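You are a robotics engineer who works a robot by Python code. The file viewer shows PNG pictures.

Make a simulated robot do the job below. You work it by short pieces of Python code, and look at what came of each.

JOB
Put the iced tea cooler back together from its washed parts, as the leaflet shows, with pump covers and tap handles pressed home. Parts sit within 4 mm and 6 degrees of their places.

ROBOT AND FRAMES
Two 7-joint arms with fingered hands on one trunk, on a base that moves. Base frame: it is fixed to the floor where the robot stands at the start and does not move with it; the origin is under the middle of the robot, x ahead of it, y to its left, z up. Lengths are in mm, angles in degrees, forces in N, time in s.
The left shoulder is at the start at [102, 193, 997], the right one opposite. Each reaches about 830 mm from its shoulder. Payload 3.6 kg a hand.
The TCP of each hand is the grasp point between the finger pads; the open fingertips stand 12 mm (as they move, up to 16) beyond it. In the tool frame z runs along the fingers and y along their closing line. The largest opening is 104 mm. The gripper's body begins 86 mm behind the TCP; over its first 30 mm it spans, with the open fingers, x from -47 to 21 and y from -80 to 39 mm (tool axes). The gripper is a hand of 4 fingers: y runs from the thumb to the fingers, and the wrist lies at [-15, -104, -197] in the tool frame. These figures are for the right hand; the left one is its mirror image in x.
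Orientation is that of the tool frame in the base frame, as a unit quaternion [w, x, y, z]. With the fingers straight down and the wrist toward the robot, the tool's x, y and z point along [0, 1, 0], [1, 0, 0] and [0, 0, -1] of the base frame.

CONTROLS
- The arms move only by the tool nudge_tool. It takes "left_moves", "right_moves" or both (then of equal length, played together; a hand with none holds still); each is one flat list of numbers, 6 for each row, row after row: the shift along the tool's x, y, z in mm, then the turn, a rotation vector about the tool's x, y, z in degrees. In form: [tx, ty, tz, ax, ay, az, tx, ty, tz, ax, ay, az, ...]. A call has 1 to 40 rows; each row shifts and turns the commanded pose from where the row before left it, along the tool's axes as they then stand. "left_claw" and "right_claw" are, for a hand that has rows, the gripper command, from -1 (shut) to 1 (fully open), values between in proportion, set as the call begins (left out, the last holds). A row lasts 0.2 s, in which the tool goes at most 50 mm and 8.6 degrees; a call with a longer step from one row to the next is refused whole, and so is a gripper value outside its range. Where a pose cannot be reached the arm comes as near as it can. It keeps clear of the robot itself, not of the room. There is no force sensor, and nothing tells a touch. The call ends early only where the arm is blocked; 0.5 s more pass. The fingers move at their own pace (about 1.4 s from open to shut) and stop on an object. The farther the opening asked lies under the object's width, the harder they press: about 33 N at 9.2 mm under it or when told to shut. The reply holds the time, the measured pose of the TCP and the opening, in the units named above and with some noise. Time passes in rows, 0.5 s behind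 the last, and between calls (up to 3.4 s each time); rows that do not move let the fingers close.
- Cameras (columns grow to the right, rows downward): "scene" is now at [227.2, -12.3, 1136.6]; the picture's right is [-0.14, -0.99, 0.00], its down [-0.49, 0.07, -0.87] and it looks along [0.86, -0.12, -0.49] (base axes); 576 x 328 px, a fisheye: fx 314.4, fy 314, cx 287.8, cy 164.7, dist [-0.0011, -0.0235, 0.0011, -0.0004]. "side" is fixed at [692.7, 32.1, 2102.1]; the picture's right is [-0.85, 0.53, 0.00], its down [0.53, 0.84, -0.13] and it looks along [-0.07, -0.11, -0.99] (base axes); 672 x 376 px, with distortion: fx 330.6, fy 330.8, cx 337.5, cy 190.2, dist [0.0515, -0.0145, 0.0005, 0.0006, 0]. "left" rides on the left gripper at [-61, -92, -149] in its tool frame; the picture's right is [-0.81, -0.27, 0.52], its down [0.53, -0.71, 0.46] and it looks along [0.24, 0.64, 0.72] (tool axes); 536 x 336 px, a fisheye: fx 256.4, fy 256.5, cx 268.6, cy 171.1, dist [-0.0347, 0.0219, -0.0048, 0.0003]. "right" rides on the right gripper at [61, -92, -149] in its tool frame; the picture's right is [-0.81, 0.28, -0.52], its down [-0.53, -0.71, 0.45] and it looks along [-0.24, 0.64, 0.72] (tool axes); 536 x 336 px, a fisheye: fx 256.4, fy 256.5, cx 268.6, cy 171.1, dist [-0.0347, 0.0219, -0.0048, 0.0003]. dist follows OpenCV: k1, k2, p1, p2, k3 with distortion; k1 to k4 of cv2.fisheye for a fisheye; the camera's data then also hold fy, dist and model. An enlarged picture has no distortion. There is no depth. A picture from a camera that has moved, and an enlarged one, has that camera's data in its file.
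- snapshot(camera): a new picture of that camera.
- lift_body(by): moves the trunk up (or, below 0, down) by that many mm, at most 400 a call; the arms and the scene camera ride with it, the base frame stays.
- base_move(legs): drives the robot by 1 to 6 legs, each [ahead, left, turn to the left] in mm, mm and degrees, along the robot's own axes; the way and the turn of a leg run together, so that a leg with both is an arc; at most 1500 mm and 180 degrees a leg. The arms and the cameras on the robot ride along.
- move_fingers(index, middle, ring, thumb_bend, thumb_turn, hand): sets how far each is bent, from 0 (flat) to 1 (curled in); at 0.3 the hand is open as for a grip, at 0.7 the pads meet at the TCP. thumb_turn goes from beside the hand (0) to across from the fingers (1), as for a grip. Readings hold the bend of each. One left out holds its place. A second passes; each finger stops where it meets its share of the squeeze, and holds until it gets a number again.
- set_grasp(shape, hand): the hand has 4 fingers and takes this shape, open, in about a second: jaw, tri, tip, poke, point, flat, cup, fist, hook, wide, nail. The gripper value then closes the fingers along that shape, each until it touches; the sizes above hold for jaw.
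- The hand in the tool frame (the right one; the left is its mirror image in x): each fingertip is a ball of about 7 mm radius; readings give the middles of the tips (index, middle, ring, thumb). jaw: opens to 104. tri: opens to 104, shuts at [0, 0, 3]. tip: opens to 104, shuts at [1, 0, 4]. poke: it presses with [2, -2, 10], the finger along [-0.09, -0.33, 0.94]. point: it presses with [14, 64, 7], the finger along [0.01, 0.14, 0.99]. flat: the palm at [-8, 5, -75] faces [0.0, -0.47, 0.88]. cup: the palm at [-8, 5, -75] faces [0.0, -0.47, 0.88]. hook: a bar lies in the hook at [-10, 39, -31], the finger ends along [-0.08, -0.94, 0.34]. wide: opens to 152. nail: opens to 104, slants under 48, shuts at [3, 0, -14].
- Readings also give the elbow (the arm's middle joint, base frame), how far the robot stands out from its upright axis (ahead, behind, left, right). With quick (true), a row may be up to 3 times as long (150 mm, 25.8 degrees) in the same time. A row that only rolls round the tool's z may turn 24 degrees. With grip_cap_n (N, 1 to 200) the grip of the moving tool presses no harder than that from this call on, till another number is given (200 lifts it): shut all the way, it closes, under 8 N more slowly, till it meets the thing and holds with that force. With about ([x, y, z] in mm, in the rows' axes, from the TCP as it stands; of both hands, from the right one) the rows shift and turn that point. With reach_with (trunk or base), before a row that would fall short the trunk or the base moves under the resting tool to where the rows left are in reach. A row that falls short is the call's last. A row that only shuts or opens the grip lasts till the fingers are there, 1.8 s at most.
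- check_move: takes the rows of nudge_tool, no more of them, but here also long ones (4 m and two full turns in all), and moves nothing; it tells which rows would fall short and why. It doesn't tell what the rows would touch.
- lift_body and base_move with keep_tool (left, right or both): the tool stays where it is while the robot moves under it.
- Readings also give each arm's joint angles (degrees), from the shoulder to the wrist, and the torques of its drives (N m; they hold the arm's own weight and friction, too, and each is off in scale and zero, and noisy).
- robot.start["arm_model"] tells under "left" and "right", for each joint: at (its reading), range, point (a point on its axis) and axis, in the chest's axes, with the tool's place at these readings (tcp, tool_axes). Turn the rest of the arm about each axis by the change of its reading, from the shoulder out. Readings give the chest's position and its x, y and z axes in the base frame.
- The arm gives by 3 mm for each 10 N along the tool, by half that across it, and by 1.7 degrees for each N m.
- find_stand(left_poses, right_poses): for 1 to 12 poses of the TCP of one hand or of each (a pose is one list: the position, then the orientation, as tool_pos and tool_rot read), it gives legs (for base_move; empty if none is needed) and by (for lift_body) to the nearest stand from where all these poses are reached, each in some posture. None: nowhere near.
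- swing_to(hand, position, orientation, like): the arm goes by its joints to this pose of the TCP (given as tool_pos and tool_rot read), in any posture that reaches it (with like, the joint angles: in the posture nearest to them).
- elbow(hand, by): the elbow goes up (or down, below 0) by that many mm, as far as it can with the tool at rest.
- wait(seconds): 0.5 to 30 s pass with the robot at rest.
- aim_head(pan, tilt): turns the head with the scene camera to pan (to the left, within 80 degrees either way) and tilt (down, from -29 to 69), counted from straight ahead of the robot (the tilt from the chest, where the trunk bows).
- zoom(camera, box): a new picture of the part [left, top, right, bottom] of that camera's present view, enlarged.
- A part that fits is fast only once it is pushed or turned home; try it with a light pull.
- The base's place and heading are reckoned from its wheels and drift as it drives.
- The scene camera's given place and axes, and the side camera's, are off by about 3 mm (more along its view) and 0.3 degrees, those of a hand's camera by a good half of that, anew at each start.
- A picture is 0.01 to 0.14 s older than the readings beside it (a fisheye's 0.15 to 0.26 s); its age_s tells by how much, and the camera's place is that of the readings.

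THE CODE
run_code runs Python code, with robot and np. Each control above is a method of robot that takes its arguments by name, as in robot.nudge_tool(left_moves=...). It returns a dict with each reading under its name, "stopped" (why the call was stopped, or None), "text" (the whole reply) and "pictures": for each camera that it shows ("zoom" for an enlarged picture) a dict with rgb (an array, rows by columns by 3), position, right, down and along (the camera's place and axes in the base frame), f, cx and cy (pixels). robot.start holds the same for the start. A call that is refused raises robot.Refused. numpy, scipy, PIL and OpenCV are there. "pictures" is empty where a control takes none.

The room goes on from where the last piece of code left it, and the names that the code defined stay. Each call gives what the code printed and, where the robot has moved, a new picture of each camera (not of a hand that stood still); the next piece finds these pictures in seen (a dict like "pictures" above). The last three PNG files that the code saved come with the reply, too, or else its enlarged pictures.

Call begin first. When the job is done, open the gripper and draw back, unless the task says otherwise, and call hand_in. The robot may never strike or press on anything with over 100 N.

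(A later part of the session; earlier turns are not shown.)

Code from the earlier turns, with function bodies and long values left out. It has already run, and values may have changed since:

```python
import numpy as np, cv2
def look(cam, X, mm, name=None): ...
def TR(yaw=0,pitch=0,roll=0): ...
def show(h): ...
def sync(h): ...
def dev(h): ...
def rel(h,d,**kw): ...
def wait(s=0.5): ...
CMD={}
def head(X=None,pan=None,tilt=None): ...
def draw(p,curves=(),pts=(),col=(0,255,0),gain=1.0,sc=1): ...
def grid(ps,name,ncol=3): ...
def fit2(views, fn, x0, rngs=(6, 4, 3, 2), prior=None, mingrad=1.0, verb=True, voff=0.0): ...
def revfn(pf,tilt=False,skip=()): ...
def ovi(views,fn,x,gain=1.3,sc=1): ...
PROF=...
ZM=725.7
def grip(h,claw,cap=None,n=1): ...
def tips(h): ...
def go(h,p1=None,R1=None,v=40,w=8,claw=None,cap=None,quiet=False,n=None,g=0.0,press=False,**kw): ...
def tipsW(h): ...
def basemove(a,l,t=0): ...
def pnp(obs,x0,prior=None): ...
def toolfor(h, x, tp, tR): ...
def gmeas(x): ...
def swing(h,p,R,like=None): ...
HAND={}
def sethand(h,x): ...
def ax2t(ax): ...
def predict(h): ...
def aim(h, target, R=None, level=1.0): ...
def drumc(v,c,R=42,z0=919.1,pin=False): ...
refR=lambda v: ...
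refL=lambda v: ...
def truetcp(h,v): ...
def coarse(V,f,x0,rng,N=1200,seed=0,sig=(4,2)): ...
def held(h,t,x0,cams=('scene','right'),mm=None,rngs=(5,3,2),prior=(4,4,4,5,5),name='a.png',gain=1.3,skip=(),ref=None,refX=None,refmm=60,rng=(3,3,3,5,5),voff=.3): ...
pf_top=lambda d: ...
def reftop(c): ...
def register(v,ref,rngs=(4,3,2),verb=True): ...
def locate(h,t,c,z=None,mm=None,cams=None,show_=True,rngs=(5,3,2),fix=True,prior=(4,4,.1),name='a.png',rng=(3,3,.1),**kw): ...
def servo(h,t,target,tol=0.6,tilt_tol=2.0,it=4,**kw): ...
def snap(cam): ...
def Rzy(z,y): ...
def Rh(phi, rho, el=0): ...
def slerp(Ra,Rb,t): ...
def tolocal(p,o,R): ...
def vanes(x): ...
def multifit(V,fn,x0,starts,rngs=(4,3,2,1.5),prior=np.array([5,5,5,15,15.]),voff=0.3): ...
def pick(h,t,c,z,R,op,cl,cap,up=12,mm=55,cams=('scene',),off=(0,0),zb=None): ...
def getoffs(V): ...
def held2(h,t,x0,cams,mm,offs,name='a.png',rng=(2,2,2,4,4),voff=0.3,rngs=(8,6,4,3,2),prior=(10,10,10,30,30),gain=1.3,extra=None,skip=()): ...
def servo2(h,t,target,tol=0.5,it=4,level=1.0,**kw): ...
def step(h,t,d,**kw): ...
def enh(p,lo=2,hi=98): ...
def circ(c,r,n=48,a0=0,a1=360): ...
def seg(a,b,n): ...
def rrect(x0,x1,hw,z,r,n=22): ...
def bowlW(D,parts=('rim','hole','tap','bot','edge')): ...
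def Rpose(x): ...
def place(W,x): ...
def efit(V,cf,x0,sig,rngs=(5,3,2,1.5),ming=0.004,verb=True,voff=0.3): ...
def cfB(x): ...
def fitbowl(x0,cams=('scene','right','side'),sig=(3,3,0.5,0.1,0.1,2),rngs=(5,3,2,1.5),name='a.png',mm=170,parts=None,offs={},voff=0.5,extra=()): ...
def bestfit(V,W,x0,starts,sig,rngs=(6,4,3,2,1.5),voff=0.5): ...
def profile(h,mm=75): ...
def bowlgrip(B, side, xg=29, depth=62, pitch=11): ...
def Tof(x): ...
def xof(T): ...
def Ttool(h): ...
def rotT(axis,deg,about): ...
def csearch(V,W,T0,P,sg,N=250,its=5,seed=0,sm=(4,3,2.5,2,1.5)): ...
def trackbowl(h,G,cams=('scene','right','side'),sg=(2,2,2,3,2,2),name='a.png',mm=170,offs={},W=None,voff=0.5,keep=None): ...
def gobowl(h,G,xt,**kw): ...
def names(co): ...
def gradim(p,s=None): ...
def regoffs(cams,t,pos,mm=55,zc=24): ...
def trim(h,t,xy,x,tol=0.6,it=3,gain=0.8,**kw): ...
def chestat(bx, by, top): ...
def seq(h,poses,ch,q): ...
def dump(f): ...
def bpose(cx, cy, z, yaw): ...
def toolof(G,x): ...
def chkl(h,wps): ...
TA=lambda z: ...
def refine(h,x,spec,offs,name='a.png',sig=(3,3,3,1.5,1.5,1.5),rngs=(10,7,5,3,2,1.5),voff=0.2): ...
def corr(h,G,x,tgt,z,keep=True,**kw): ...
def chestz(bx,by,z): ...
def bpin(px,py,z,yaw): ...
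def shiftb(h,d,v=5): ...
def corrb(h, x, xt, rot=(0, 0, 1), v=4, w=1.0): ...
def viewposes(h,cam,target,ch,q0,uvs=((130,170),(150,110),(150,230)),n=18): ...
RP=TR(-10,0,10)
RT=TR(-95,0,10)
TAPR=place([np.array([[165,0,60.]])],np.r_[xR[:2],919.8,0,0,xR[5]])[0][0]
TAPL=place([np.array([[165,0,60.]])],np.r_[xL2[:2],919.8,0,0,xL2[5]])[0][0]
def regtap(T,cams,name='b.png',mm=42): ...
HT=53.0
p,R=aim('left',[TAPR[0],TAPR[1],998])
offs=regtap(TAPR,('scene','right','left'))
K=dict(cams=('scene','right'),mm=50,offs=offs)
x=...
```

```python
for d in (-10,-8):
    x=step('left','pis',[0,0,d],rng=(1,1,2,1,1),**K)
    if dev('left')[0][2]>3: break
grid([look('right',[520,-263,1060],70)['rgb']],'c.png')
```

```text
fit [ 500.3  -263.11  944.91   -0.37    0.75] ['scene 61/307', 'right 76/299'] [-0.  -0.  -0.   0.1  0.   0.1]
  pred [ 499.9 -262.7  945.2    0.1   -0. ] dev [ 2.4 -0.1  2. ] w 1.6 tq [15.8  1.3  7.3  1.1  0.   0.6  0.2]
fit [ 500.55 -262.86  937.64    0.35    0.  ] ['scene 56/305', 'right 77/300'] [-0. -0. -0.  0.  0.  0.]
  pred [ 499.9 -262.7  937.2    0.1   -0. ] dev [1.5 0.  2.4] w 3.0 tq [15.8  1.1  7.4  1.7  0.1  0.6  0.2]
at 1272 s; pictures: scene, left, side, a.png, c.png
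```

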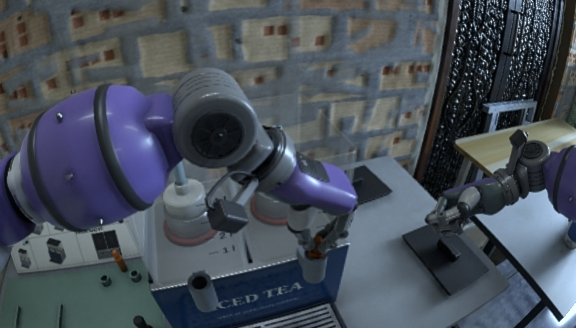

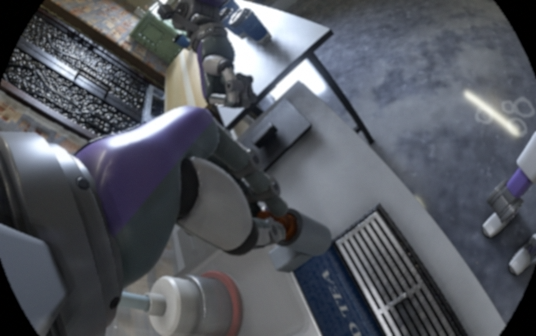

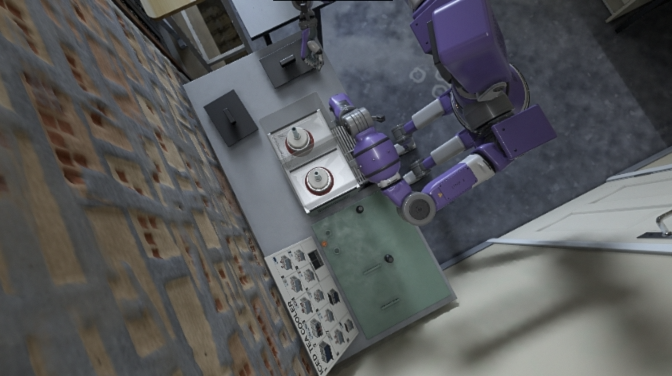

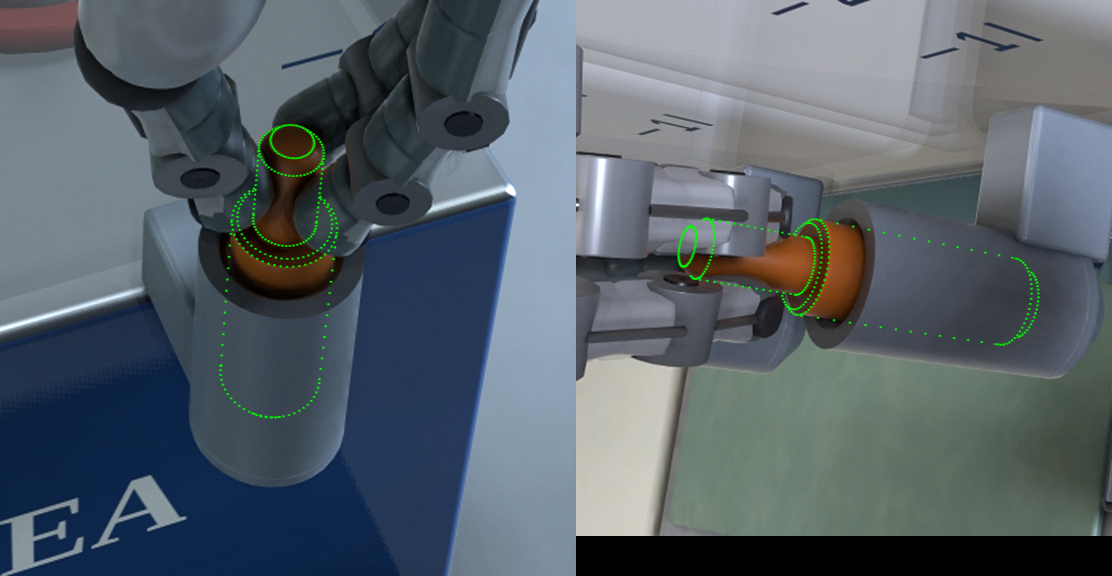

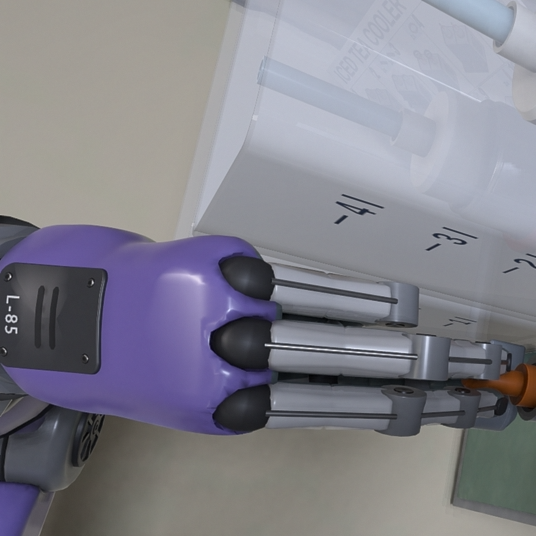

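```python
rel('left',[0,0,-3],v=1,quiet=True,press=True)
grip('left',-0.55,10,6)
rel('left',[0,0,30],v=5,quiet=True)
rel('left',[-30,0,35],v=12,quiet=True); wait(0.5)
PROF['pistop']=[(10,46),(10,49),(9,50),(6,50),(6,69.5),(4,72),(0,72)]
x,V=held2('left','pistop',[TAPR[0],TAPR[1],931,0,0],cams=('scene','right','left'),mm=35,offs=offs,rng=(1,1,5,0.1,0.1),prior=(2,2,10,1,1))
```

```text
fit [ 500.4  -262.45  929.08    0.08   -0.15] ['scene 101/238', 'right 74/215', 'left 50/241'] [-0.  -0.   0.   0.1  0.   0.1  0.   0.2 -0.1]
at 1279 s; pictures: scene, left, side, a.png
```

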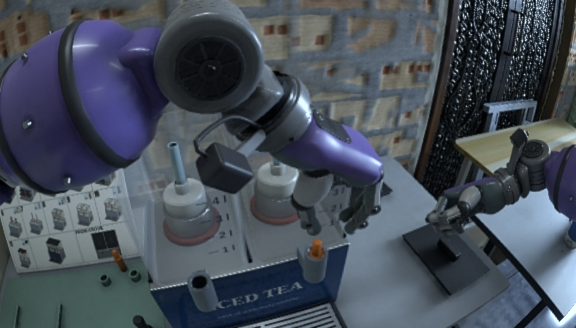

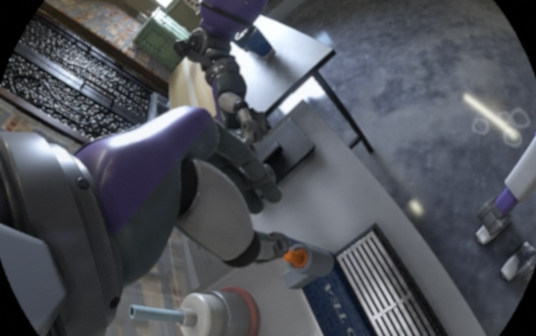

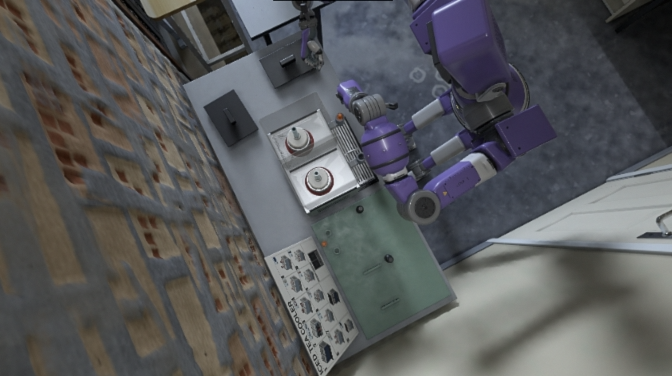

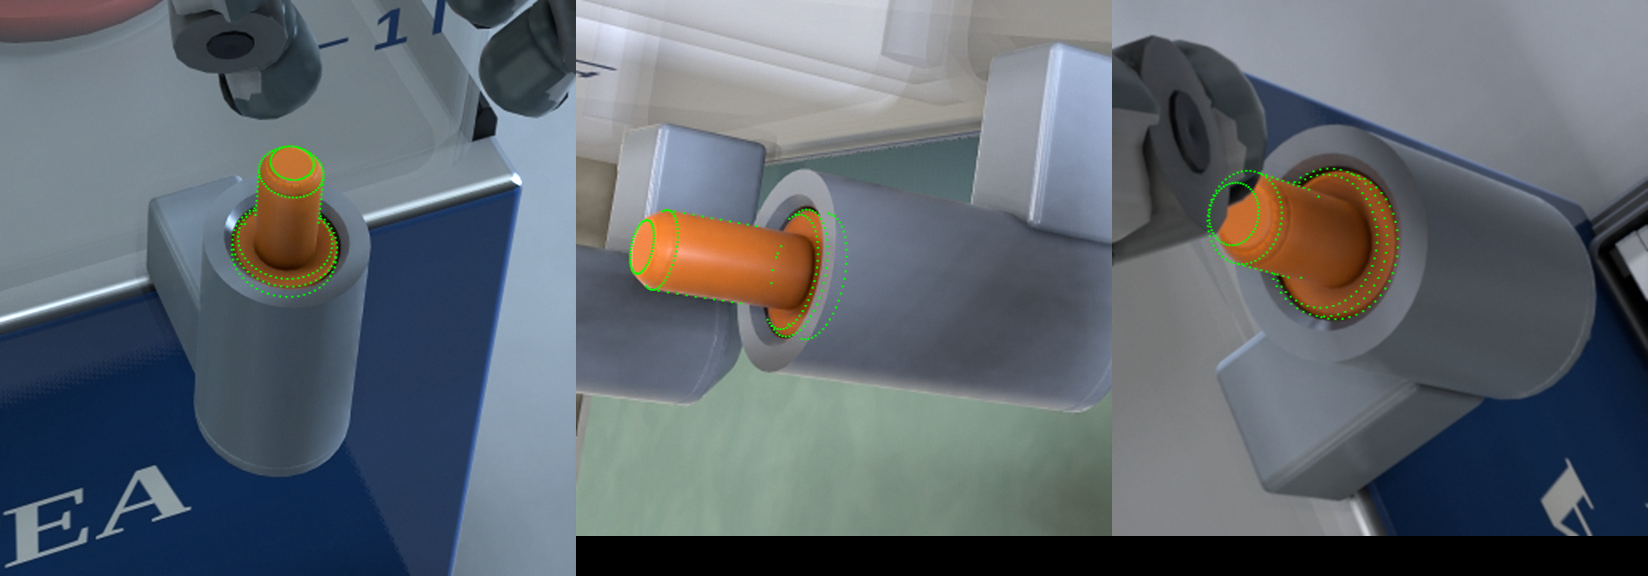

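```python
sync('left')
back=[(np.array([445,-200,1080.]),RT),(np.array([440,-60,1075.]),TR(-85,0,10)),(np.array([450,100,1075.]),TR(-50,0,10)),(np.array([600,160,1000.]),TR(-20,0,10)),(np.array([740,115,880.]),RP),(np.array([750,108,835.]),RP)]
print(chkl('left',back))
for p,R in back: go('left',p,R,v=30,w=7,quiet=True)
show('left')
head(pan=20,tilt=30); wait(0.5)
x2=locate('left','pis',(751.6,108.3),cams=('scene','left'),fix=False,name='b.png')
```

```text
every row is in reach
left p [ 441.   -60.3 1071.2] ypr [-85.04  -0.05   9.98] w 24.3 elb [ 356.  313. 1188.] q [117, 53, -69, 136, 97, -68, -3]
   dev [ 1.  -0.3 -3.8] [-0.06  0.01 -0.04]
left p [601.7 160.9 996.1] ypr [-20.19  -0.04  10.  ] w 24.3 elb [ 279.  366. 1158.] q [106, 71, -74, 118, 64, -67, 27]
   dev [ 1.7  0.9 -3.9] [-0.01 -0.03 -0.19]
left p [742.2 114.4 876.9] ypr [-10.11  -0.09  10.01] w 24.3 elb [ 392.  269. 1106.] q [100, 42, -81, 79, 49, -58, 34]
   dev [ 2.2 -0.6 -3.1] [-0.01 -0.09 -0.11]
left p [752.8 109.1 835.1] ypr [-10.02  -0.17  10.09] w 24.3 elb [ 400.  251. 1089.] q [98, 38, -84, 73, 47, -52, 35]
fit [751.02 108.21 725.7 ] ['scene 119/311', 'left 127/304'] [ 0.  -0.   0.  -0.3  0.1  0.2]
 true-cmd [ 0.7  0.3 -0.5] read-cmd [ 2.4  0.9 -0.3]
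at 1290 s; pictures: scene, left, side, b.png
```

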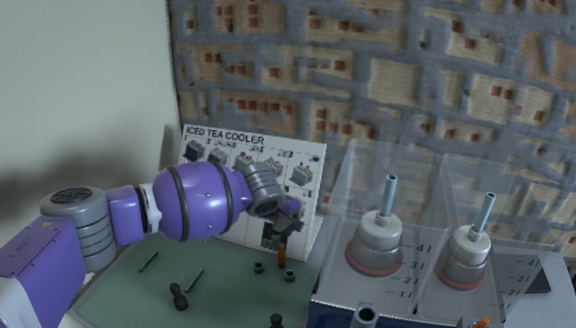

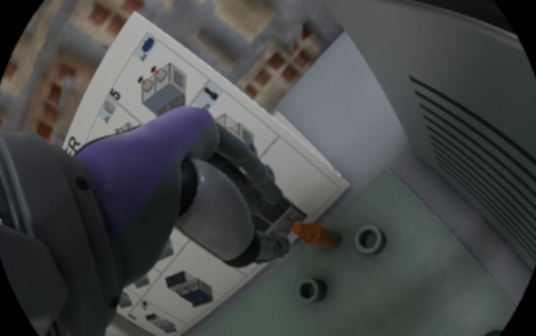

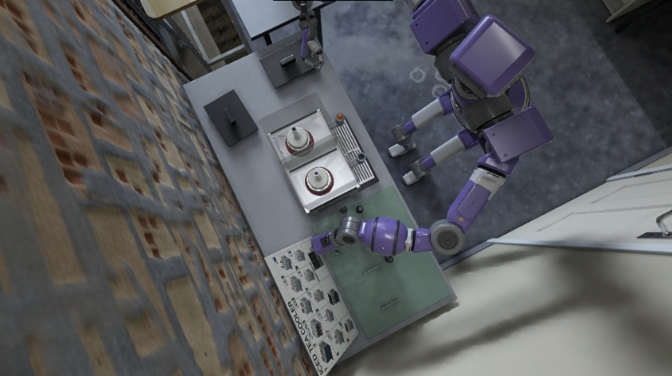

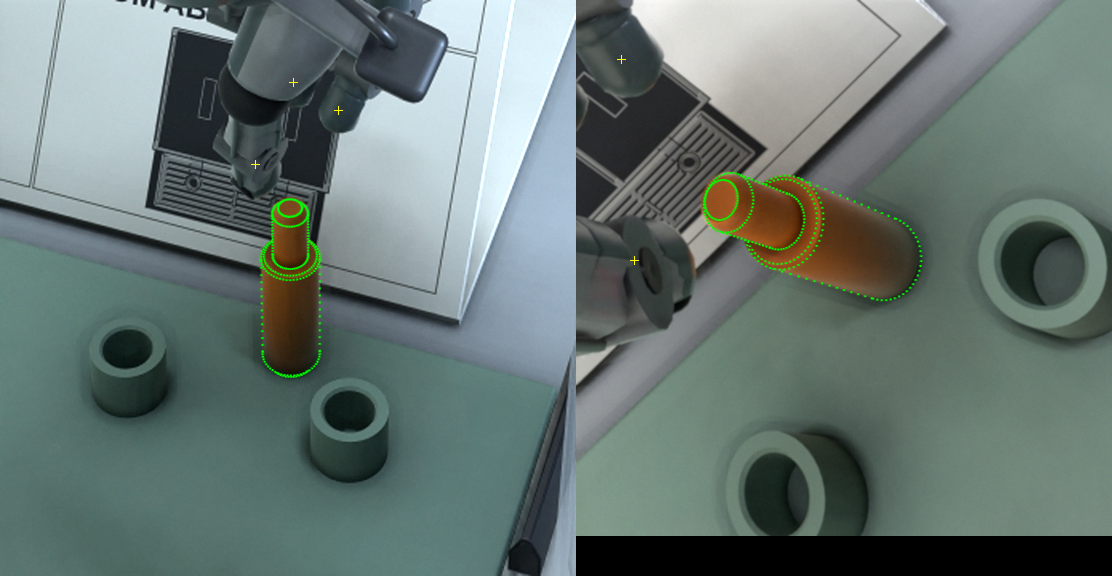

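```python
x=pick('left','pis',(751.2,108.2),790.5,RP,-0.55,-1,10,up=12,mm=55,off=(-0.3,-0.5))
```

```text
left p [751.5 106.8 790.6] ypr [-9.99  0.2   9.8 ] w 3.2 elb [ 400.  235. 1066.] q [93, 35, -84, 67, 45, -47, 35]
[[-7.8, 3.5, 2.5], [9.0, 11.0, 3.7], [25.2, -7.5, -63.0], [-1.5, -7.6, 3.1]]
fit [752.24 111.37 738.19   2.68  -1.13] ['scene 89/311', 'left 80/294'] [-0.   0.1  0.   0.1 -0.9 -0.2]
left p [751.1 107.4 801.2] ypr [-9.99  0.2   9.8 ] w 3.8 elb [ 397.  235. 1073.] q [94, 36, -83, 69, 45, -49, 35]
(array([-7.38,  0.68, 64.  ]), array([ 0.12, -0.01, -0.99]))
at 1296 s; pictures: scene, left, side, a.png
```

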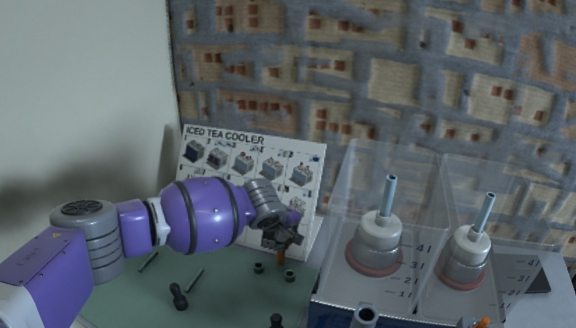

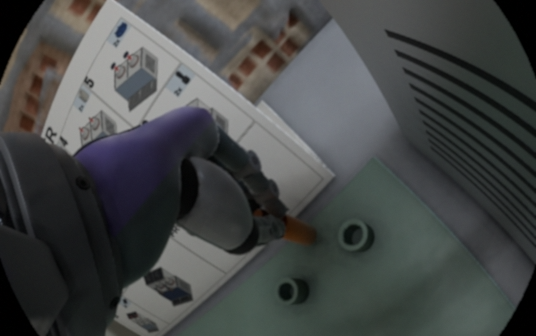

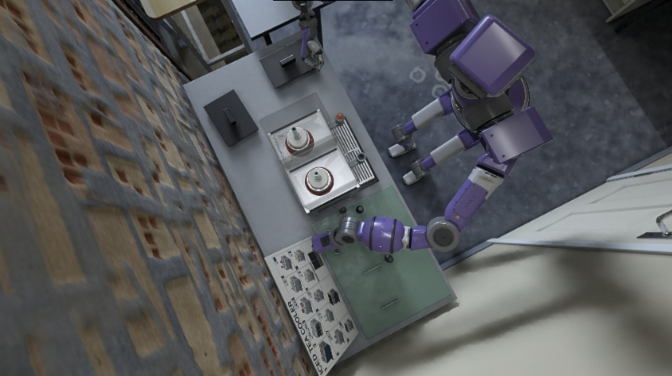

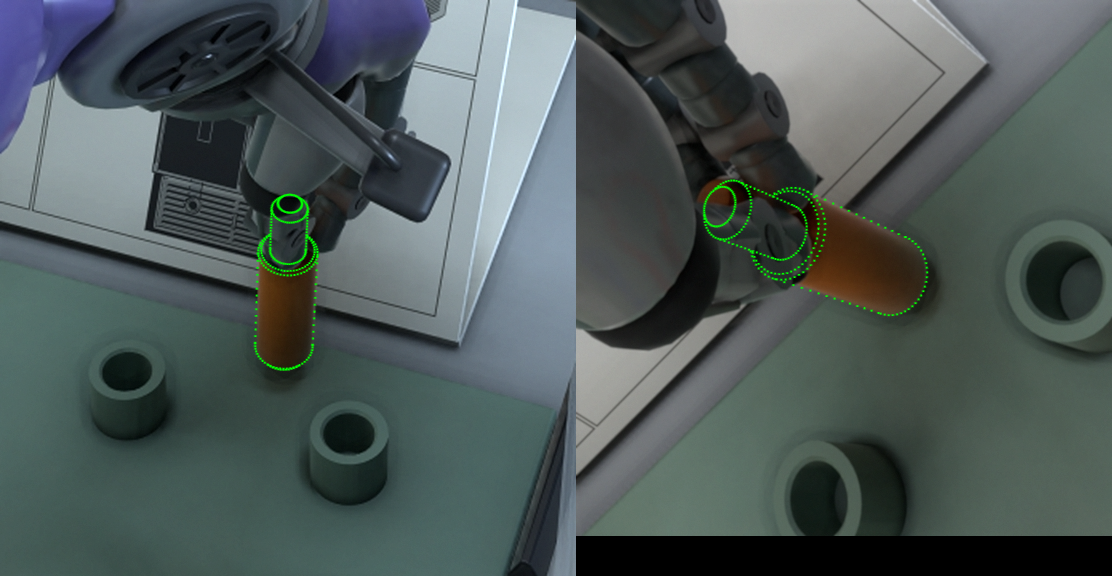

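```python
print(tips('left').round(1).tolist())
rel('left',[0,0,-12.3],v=3,quiet=True,press=True)
grip('left',-0.55,10,6)
rel('left',[0,0,42],v=8,quiet=True); wait(0.6)
x2=locate('left','pis',(752,111),cams=('scene','left'),fix=False,name='b.png')
```

```text
[[-7.5, 4.3, 2.7], [9.9, 11.3, 3.8], [24.5, -3.3, -66.0], [-0.7, -8.8, 2.3]]
fit [753.37 110.6  725.69] ['scene 113/311', 'left 116/304'] [ 0.   0.   0.  -0.1 -0.2  0.1]
 true-cmd [-0.3 -1.9  1.5] read-cmd [0.3 0.1 0.7]
at 1302 s; pictures: scene, left, side, b.png
```

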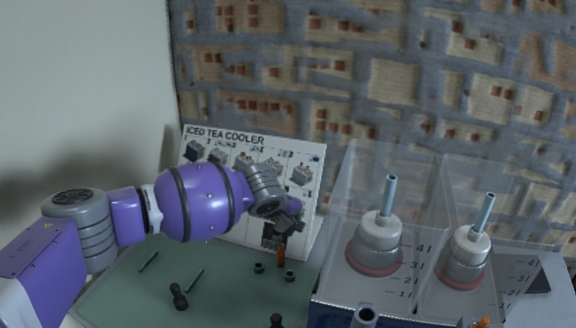

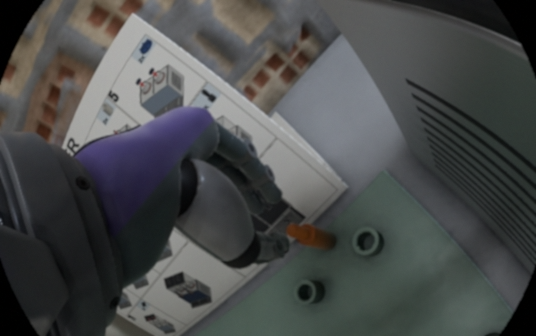

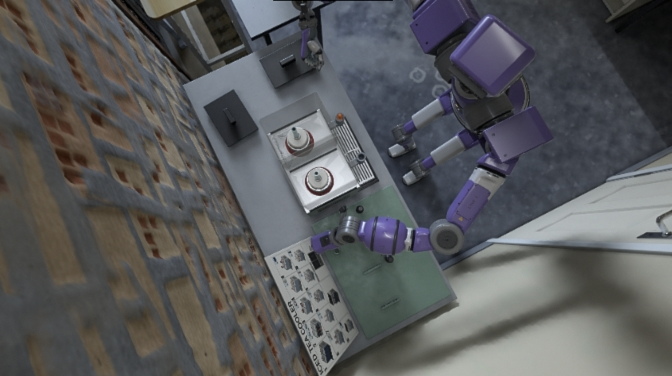

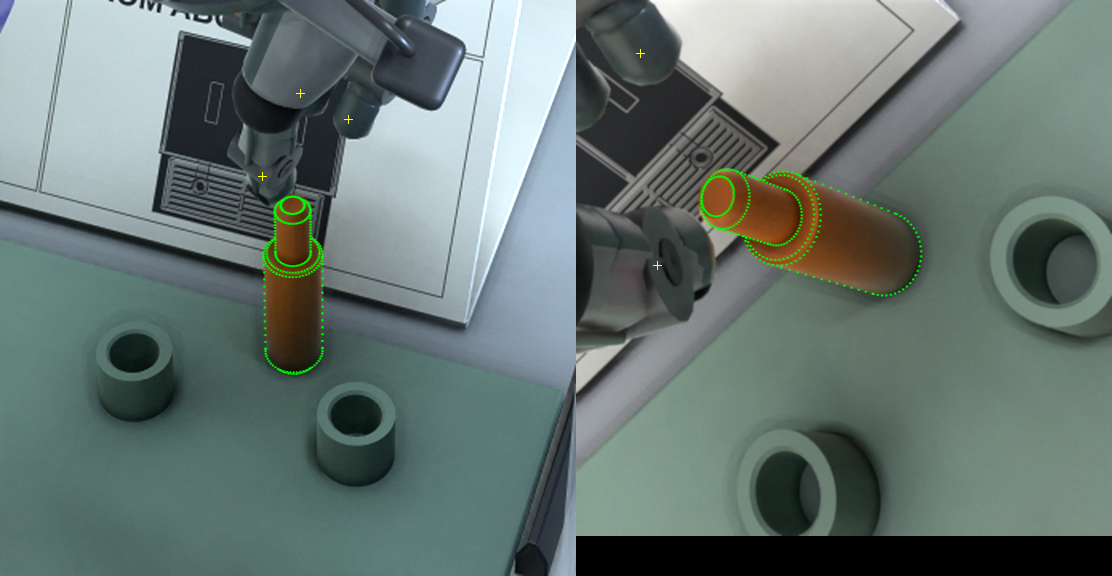

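```python
def inhand(h,t,c,zrel,zb=None):
    # place of the standing part's axis at height zrel in the tool frame, from the hand camera alone
    zb=ZM if zb is None else zb
    H=max(p[1] for p in PROF[t]); p=look(h,np.r_[c[:2],zb+H/2],H/2*1.25+8); f=revfn(PROF[t])
    x=coarse([p],f,np.r_[c[:2],zb],[3,3,.1]); x=fit2([p],f,x,rngs=(5,3,2),prior=[4,4,.1])
    tcp=truetcp(h,dict(p,sh=np.zeros(3))); grid([draw(dict(p,rgb=ovi([p],f,x,1.6)[0]),[],tipsW(h))],'b.png')
    d=np.r_[x[:2],zb+zrel]-tcp; R=CMD[h][1]
    print('stem - tcp world',d.round(1),'tool',(R.T@d).round(1)); return d
go('left',[752.5,110.8,812],RP,v=10,quiet=True)
go('left',[752.5,110.8,790.5],RP,v=4,quiet=True,press=True); wait(0.6)
d=inhand('left','pis',(753.3,110.6),61)
print(tips('left').round(1).tolist())
```

```text
fit [754.33 110.76 725.72] ['left 90/294'] []
stem - tcp world [ 2.2  1.1 -4.9] tool [0.6 2.  5.1]
[[-9.1, 18.9, 4.1], [9.6, 18.8, 4.4], [25.2, -6.9, -55.2], [0.2, -20.8, 2.5]]
at 1305 s; pictures: scene, left, side, b.png
```

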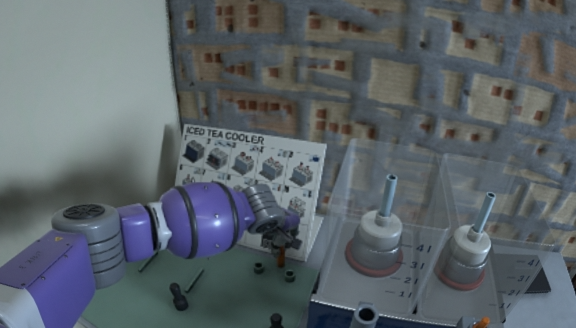

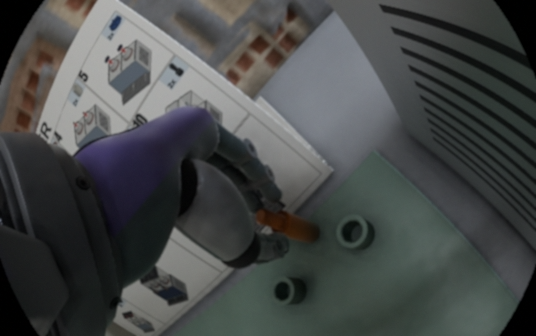

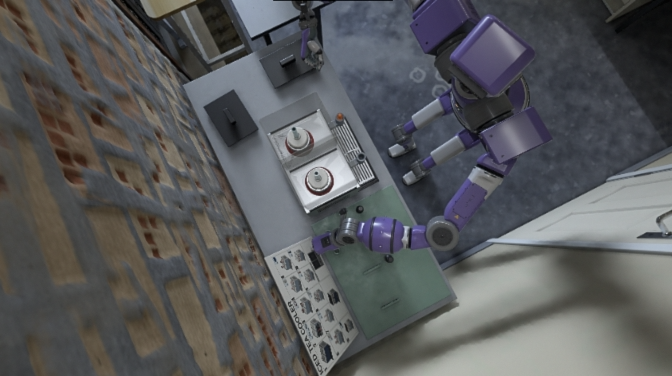

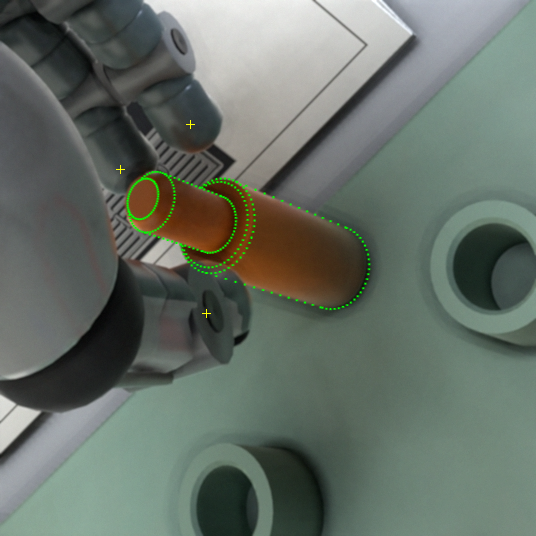

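```python
rel('left',[0.8,0.8,0],v=1,quiet=True,press=True)
grip('left',-1,10,6); print(tips('left').round(1).tolist())
rel('left',[0,0,12],v=4,quiet=True); wait(0.5)
x,V=held('left','pis',[753.3,110.6,ZM+11,0,0],cams=('scene','left'),mm=55,voff=0.7,rngs=(8,6,4,3,2),prior=(10,10,10,30,30)); sethand('left',x); print(HAND['left']); print(tips('left').round(1).tolist())
```

```text
[[-8.6, 6.8, 3.8], [9.1, 7.9, 4.2], [23.9, -5.7, -63.5], [-0.4, -12.2, 2.7]]
fit [754.16 112.99 737.32   1.04  -1.36] ['scene 104/310', 'left 107/295'] [-0.   0.  -0.   0.4 -0.3  0.3]
(array([-9.82,  0.6 , 64.45]), array([ 0.15, -0.02, -0.99]))
[[-8.6, 6.8, 3.8], [9.1, 7.9, 4.2], [25.4, -4.7, -64.9], [-0.4, -12.2, 2.7]]
at 1309 s; pictures: scene, left, side, a.png
```

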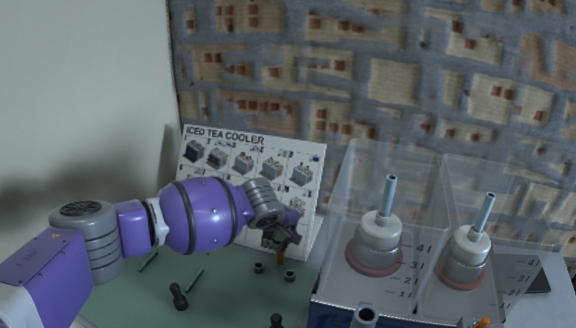

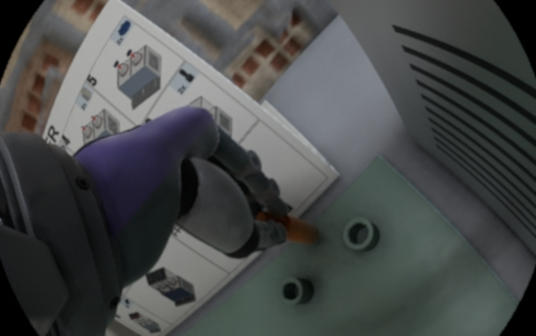

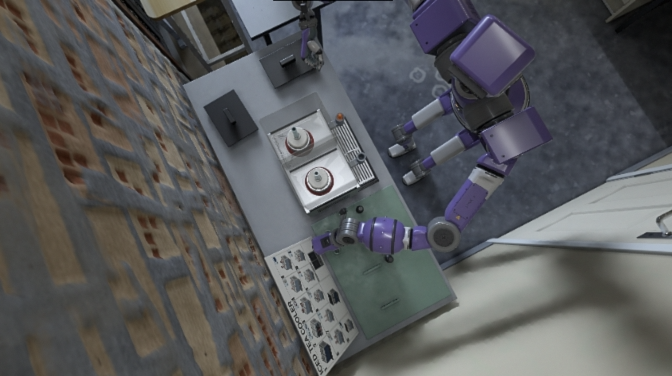

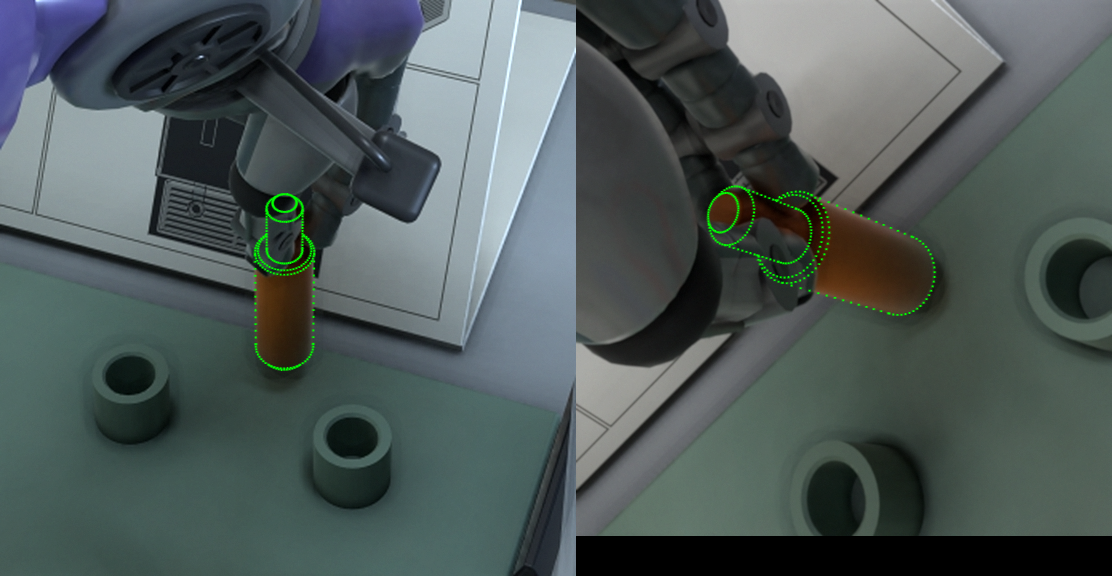

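```python
wps=[(np.array([745,120,880.]),RP),(np.array([600,160,1000.]),TR(-20,0,10)),(np.array([450,100,1075.]),TR(-50,0,10)),(np.array([440,-30,1075.]),TR(-80,0,10)),(np.array([460,-103,1070.]),RT)]
rel('left',[0,0,20],v=8,quiet=True)
for p,R in wps: go('left',p,R,v=22,w=5,quiet=True)
show('left')
head(pan=0,tilt=35); wait(0.6)
offs=regtap(TAPL,('scene','right','left'))
K=dict(cams=('scene','right','left'),mm=55,offs=offs)
print(predict('left').round(1))
x,V=held2('left','pis',predict('left'),**K); sethand('left',x)
```

```text
left p [ 461.4 -102.3 1070.4] ypr [-94.82   0.1    9.9 ] w 5.7 elb [ 398.  273. 1183.] q [118, 43, -71, 126, 100, -68, -13]
fit [ 495.96 -102.69  927.76    0.     -0.  ] ['scene 82/217'] []
fit [ 494.47 -102.4   925.47    0.     -0.  ] ['right 122/192'] []
fit [ 496.4  -102.32  926.82   -0.     -0.  ] ['left 102/217'] []
{'scene': array([ 0.34, -0.74,  0.22]), 'right': array([2.73, 0.13, 1.01]), 'left': array([ 0.42, -0.81,  0.58])}
[ 461.5 -103.7 1004.8   -1.3   -1.1]
fit [ 466.04 -104.62 1004.32    0.02   -2.31] ['scene 120/304', 'right 83/295', 'left 83/295'] [-0.  -0.  -0.   0.1  0.1  0.4  0.2  0.4 -0.1]
at 1321 s; pictures: scene, left, side, b.png, a.png
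```

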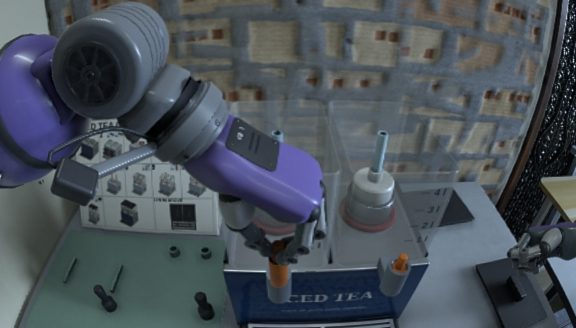

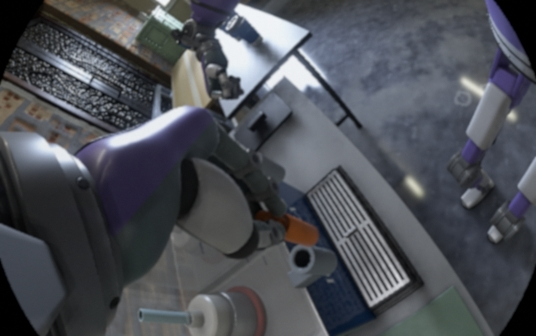

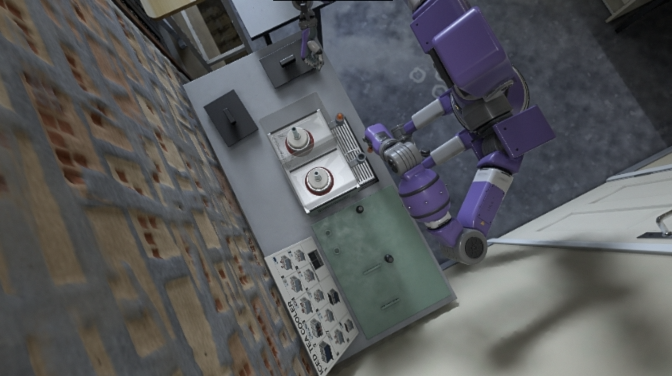

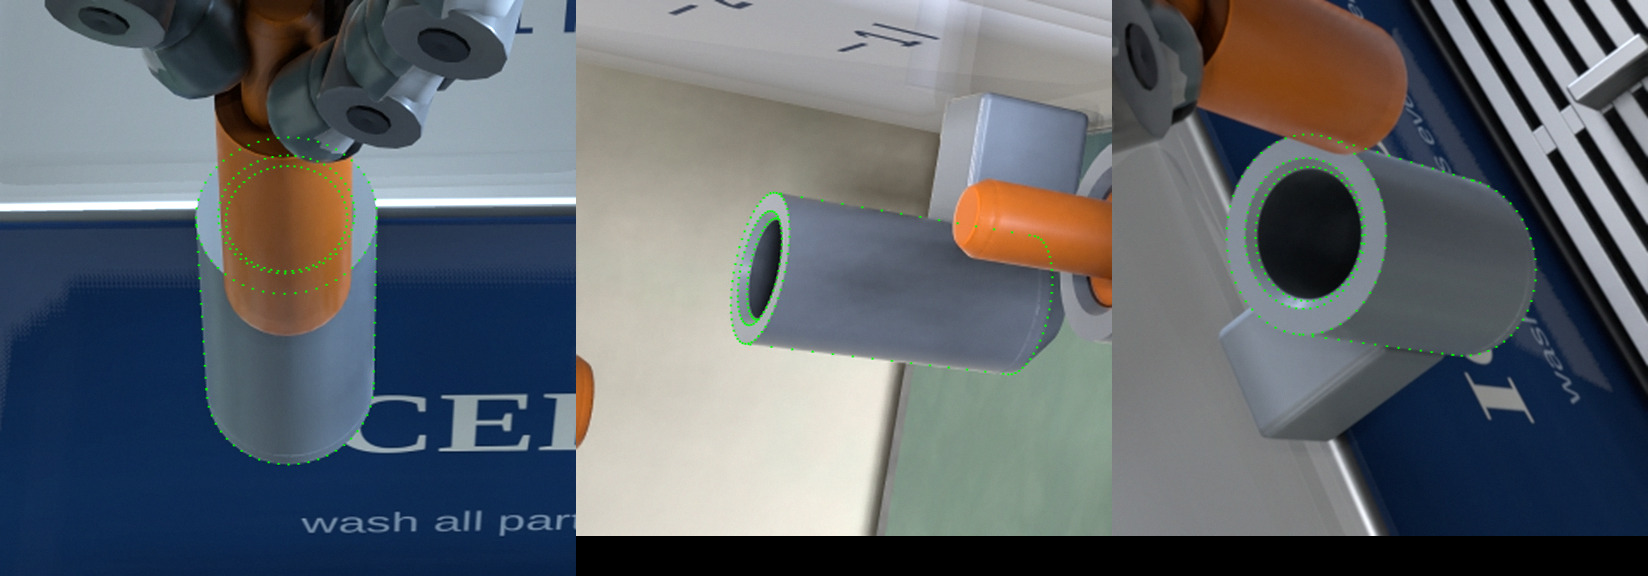

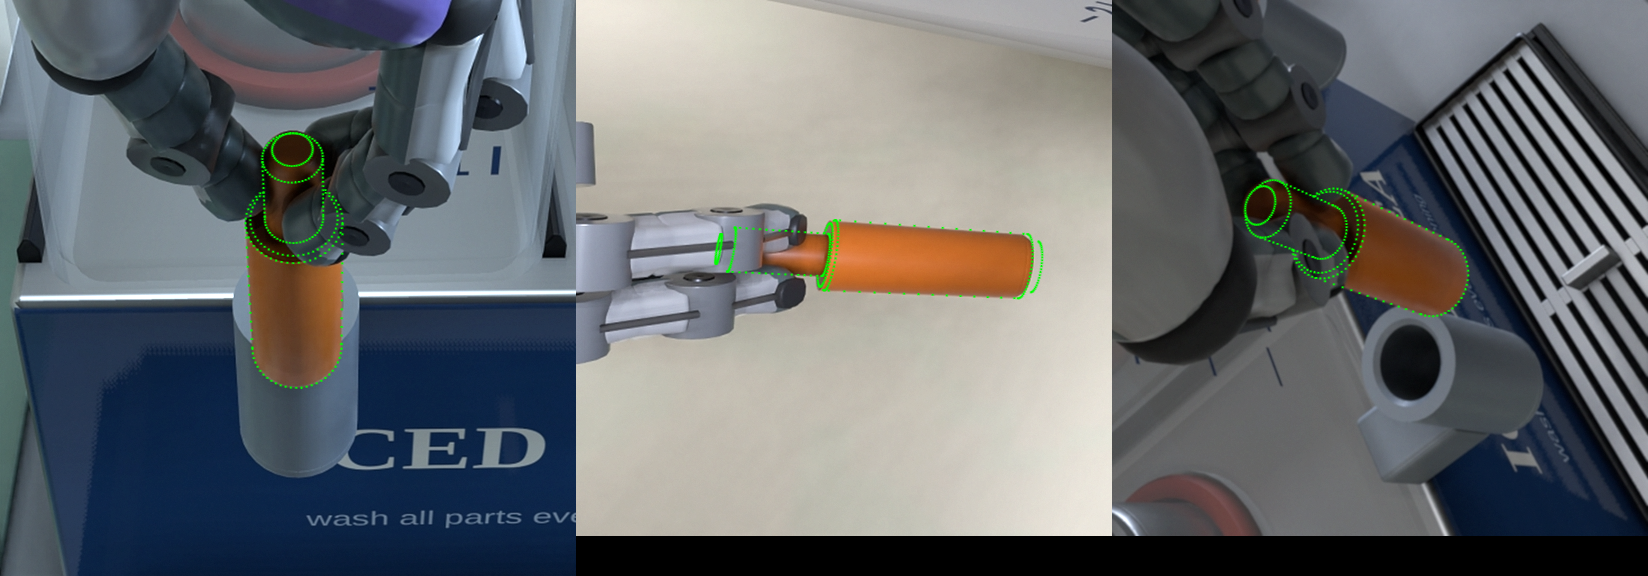

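```python
p,R=aim('left',[TAPL[0],TAPL[1],998])
go('left',p,R,v=8,w=2); wait(0.5)
offs=regtap(TAPL,('scene','right')); K=dict(cams=('scene','right'),mm=50,offs=offs)
x,V=held2('left','pis',predict('left'),**K); sethand('left',x)
rel('left',[TAPL[0]-x[0],TAPL[1]-x[1],983-x[2]],v=3,quiet=True); wait(0.5)
x,V=held2('left','pis',predict('left'),**K); sethand('left',x)
x=trim('left','pis',TAPL,x,**K)
```

```text
left p [ 493.9 -102.6 1064.5] ypr [-94.84  -0.3    7.98] w 5.7 elb [ 401.  269. 1176.] q [115, 42, -71, 118, 102, -68, -20]
   dev [ 0.2 -0.9  0.6] [-0.11 -0.27  0.16]
fit [ 496.14 -102.67  927.68   -0.      0.  ] ['scene 112/217'] []
fit [ 494.49 -102.54  925.49   -0.     -0.  ] ['right 114/192'] []
{'scene': array([ 0.26, -0.76,  0.16]), 'right': array([2.7 , 0.14, 1.02])}
fit [ 496.74 -102.98  998.59    0.65   -0.71] ['scene 125/304', 'right 92/296'] [-0.  0. -0.  0. -0.  0.]
fit [ 496.72 -103.56  983.53    0.82   -0.55] ['scene 118/304', 'right 98/296'] [-0.  -0.  -0.   0.1  0.   0.1]
at 1326 s; pictures: scene, left, side, b.png, a.png
```

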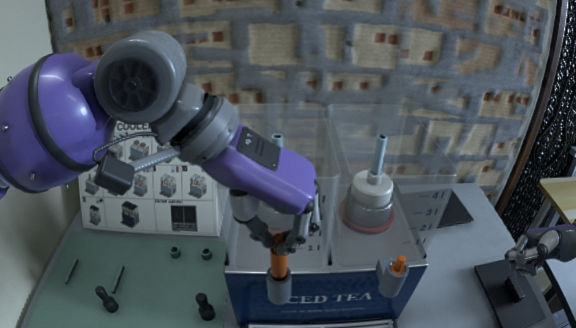

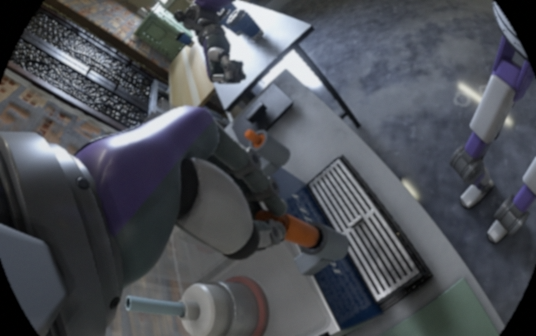

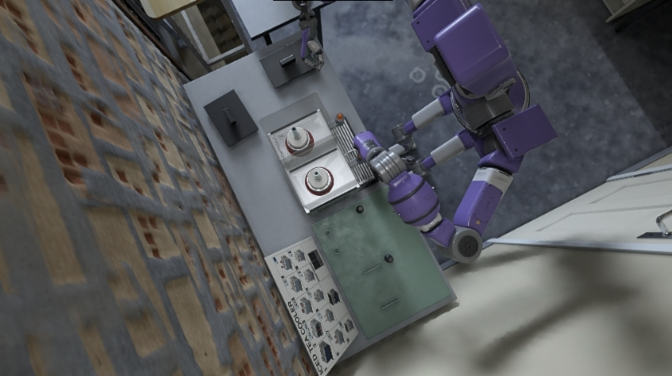

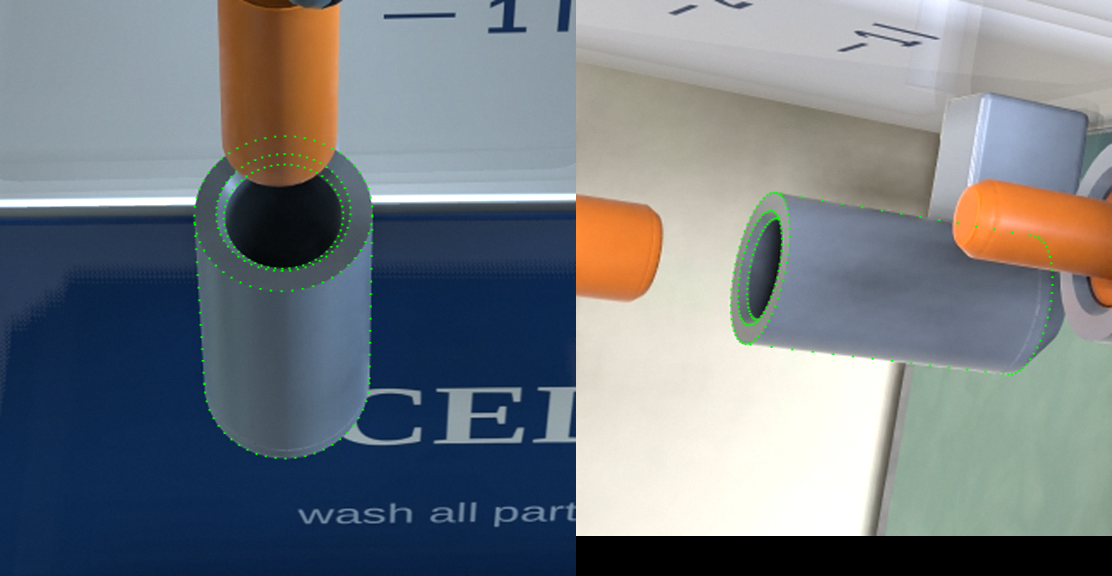

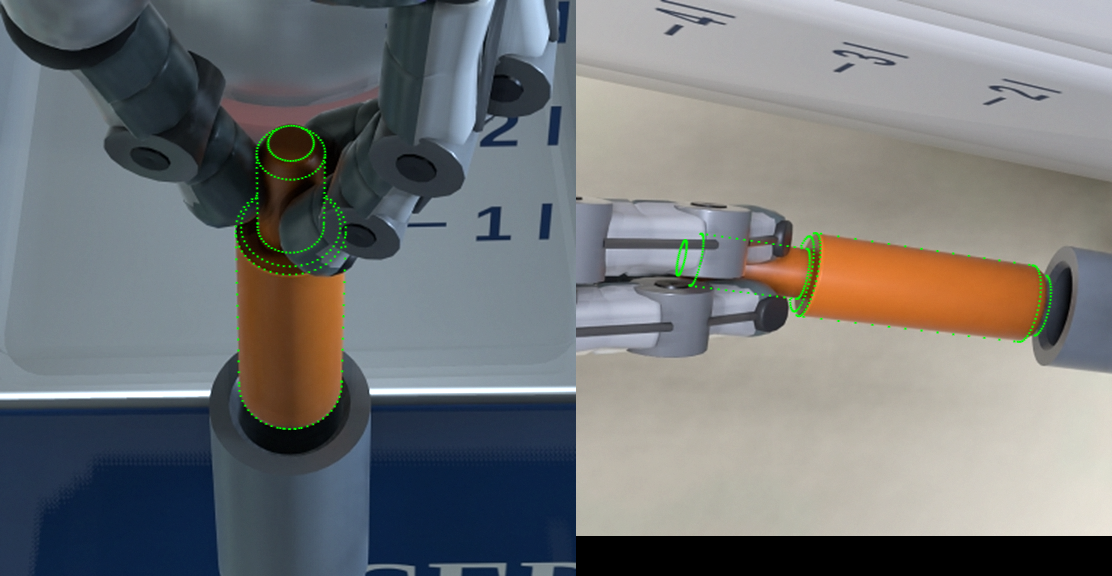

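```python
ok=True
for d in ([0,0,-8],[0.3,0.3,-10],[0.2,0.2,-10],[0,0,-10],[0,0,-10]):
    x=step('left','pis',d,rng=(1,1,2,1,1),**K)
    if dev('left')[0][2]>3.2 or x[2]-predict('left')[2]>2.5: ok=False; break
print(ok)
```

```text
fit [ 497.3  -103.91  975.93    0.44   -0.43] ['scene 123/303', 'right 82/297'] [-0.   0.  -0.   0.1 -0.   0. ]
  pred [ 496.7 -103.6  975.5    0.8   -0.6] dev [ 0.8 -1.   1. ] w 5.6 tq [14.1  1.3  6.7  1.3  0.2  0.5  0.2]
fit [ 497.27 -103.82  965.25    0.6     0.11] ['scene 95/303', 'right 62/298'] [-0.  -0.  -0.   0.1  0.   0.1]
  pred [ 497.  -103.3  965.5    0.8   -0.6] dev [ 0.7 -0.7  1.3] w 5.6 tq [13.8  1.5  7.   1.1  0.2  0.6  0.2]
fit [ 497.63 -103.53  955.48    0.58   -0.01] ['scene 80/303', 'right 74/298'] [-0.  -0.  -0.   0.3  0.   0.2]
  pred [ 497.2 -103.1  955.5    0.8   -0.6] dev [ 1.5 -1.6  0.7] w 5.6 tq [13.9  1.7  6.6  1.2  0.2  0.5  0.1]
fit [ 496.51 -102.81  945.83    1.59    1.38] ['scene 90/302', 'right 69/300'] [-0.  -0.  -0.   0.1  0.   0.1]
  pred [ 497.2 -103.1  945.5    0.8   -0.6] dev [ 1.6 -0.1  0.1] w 6.5 tq [13.7  1.7  6.8  1.1  0.2  0.6  0.2]
fit [ 498.35 -103.21  936.2     0.96   -0.68] ['scene 62/305', 'right 59/299'] [-0.  -0.  -0.   0.2  0.   0.2]
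  pred [ 497.2 -103.1  935.5    0.8   -0.6] dev [0.7 0.2 1. ] w 6.0 tq [13.8  1.4  6.9  0.9 -0.1  0.8  0.1]
True
at 1339 s; pictures: scene, left, side, a.png
```

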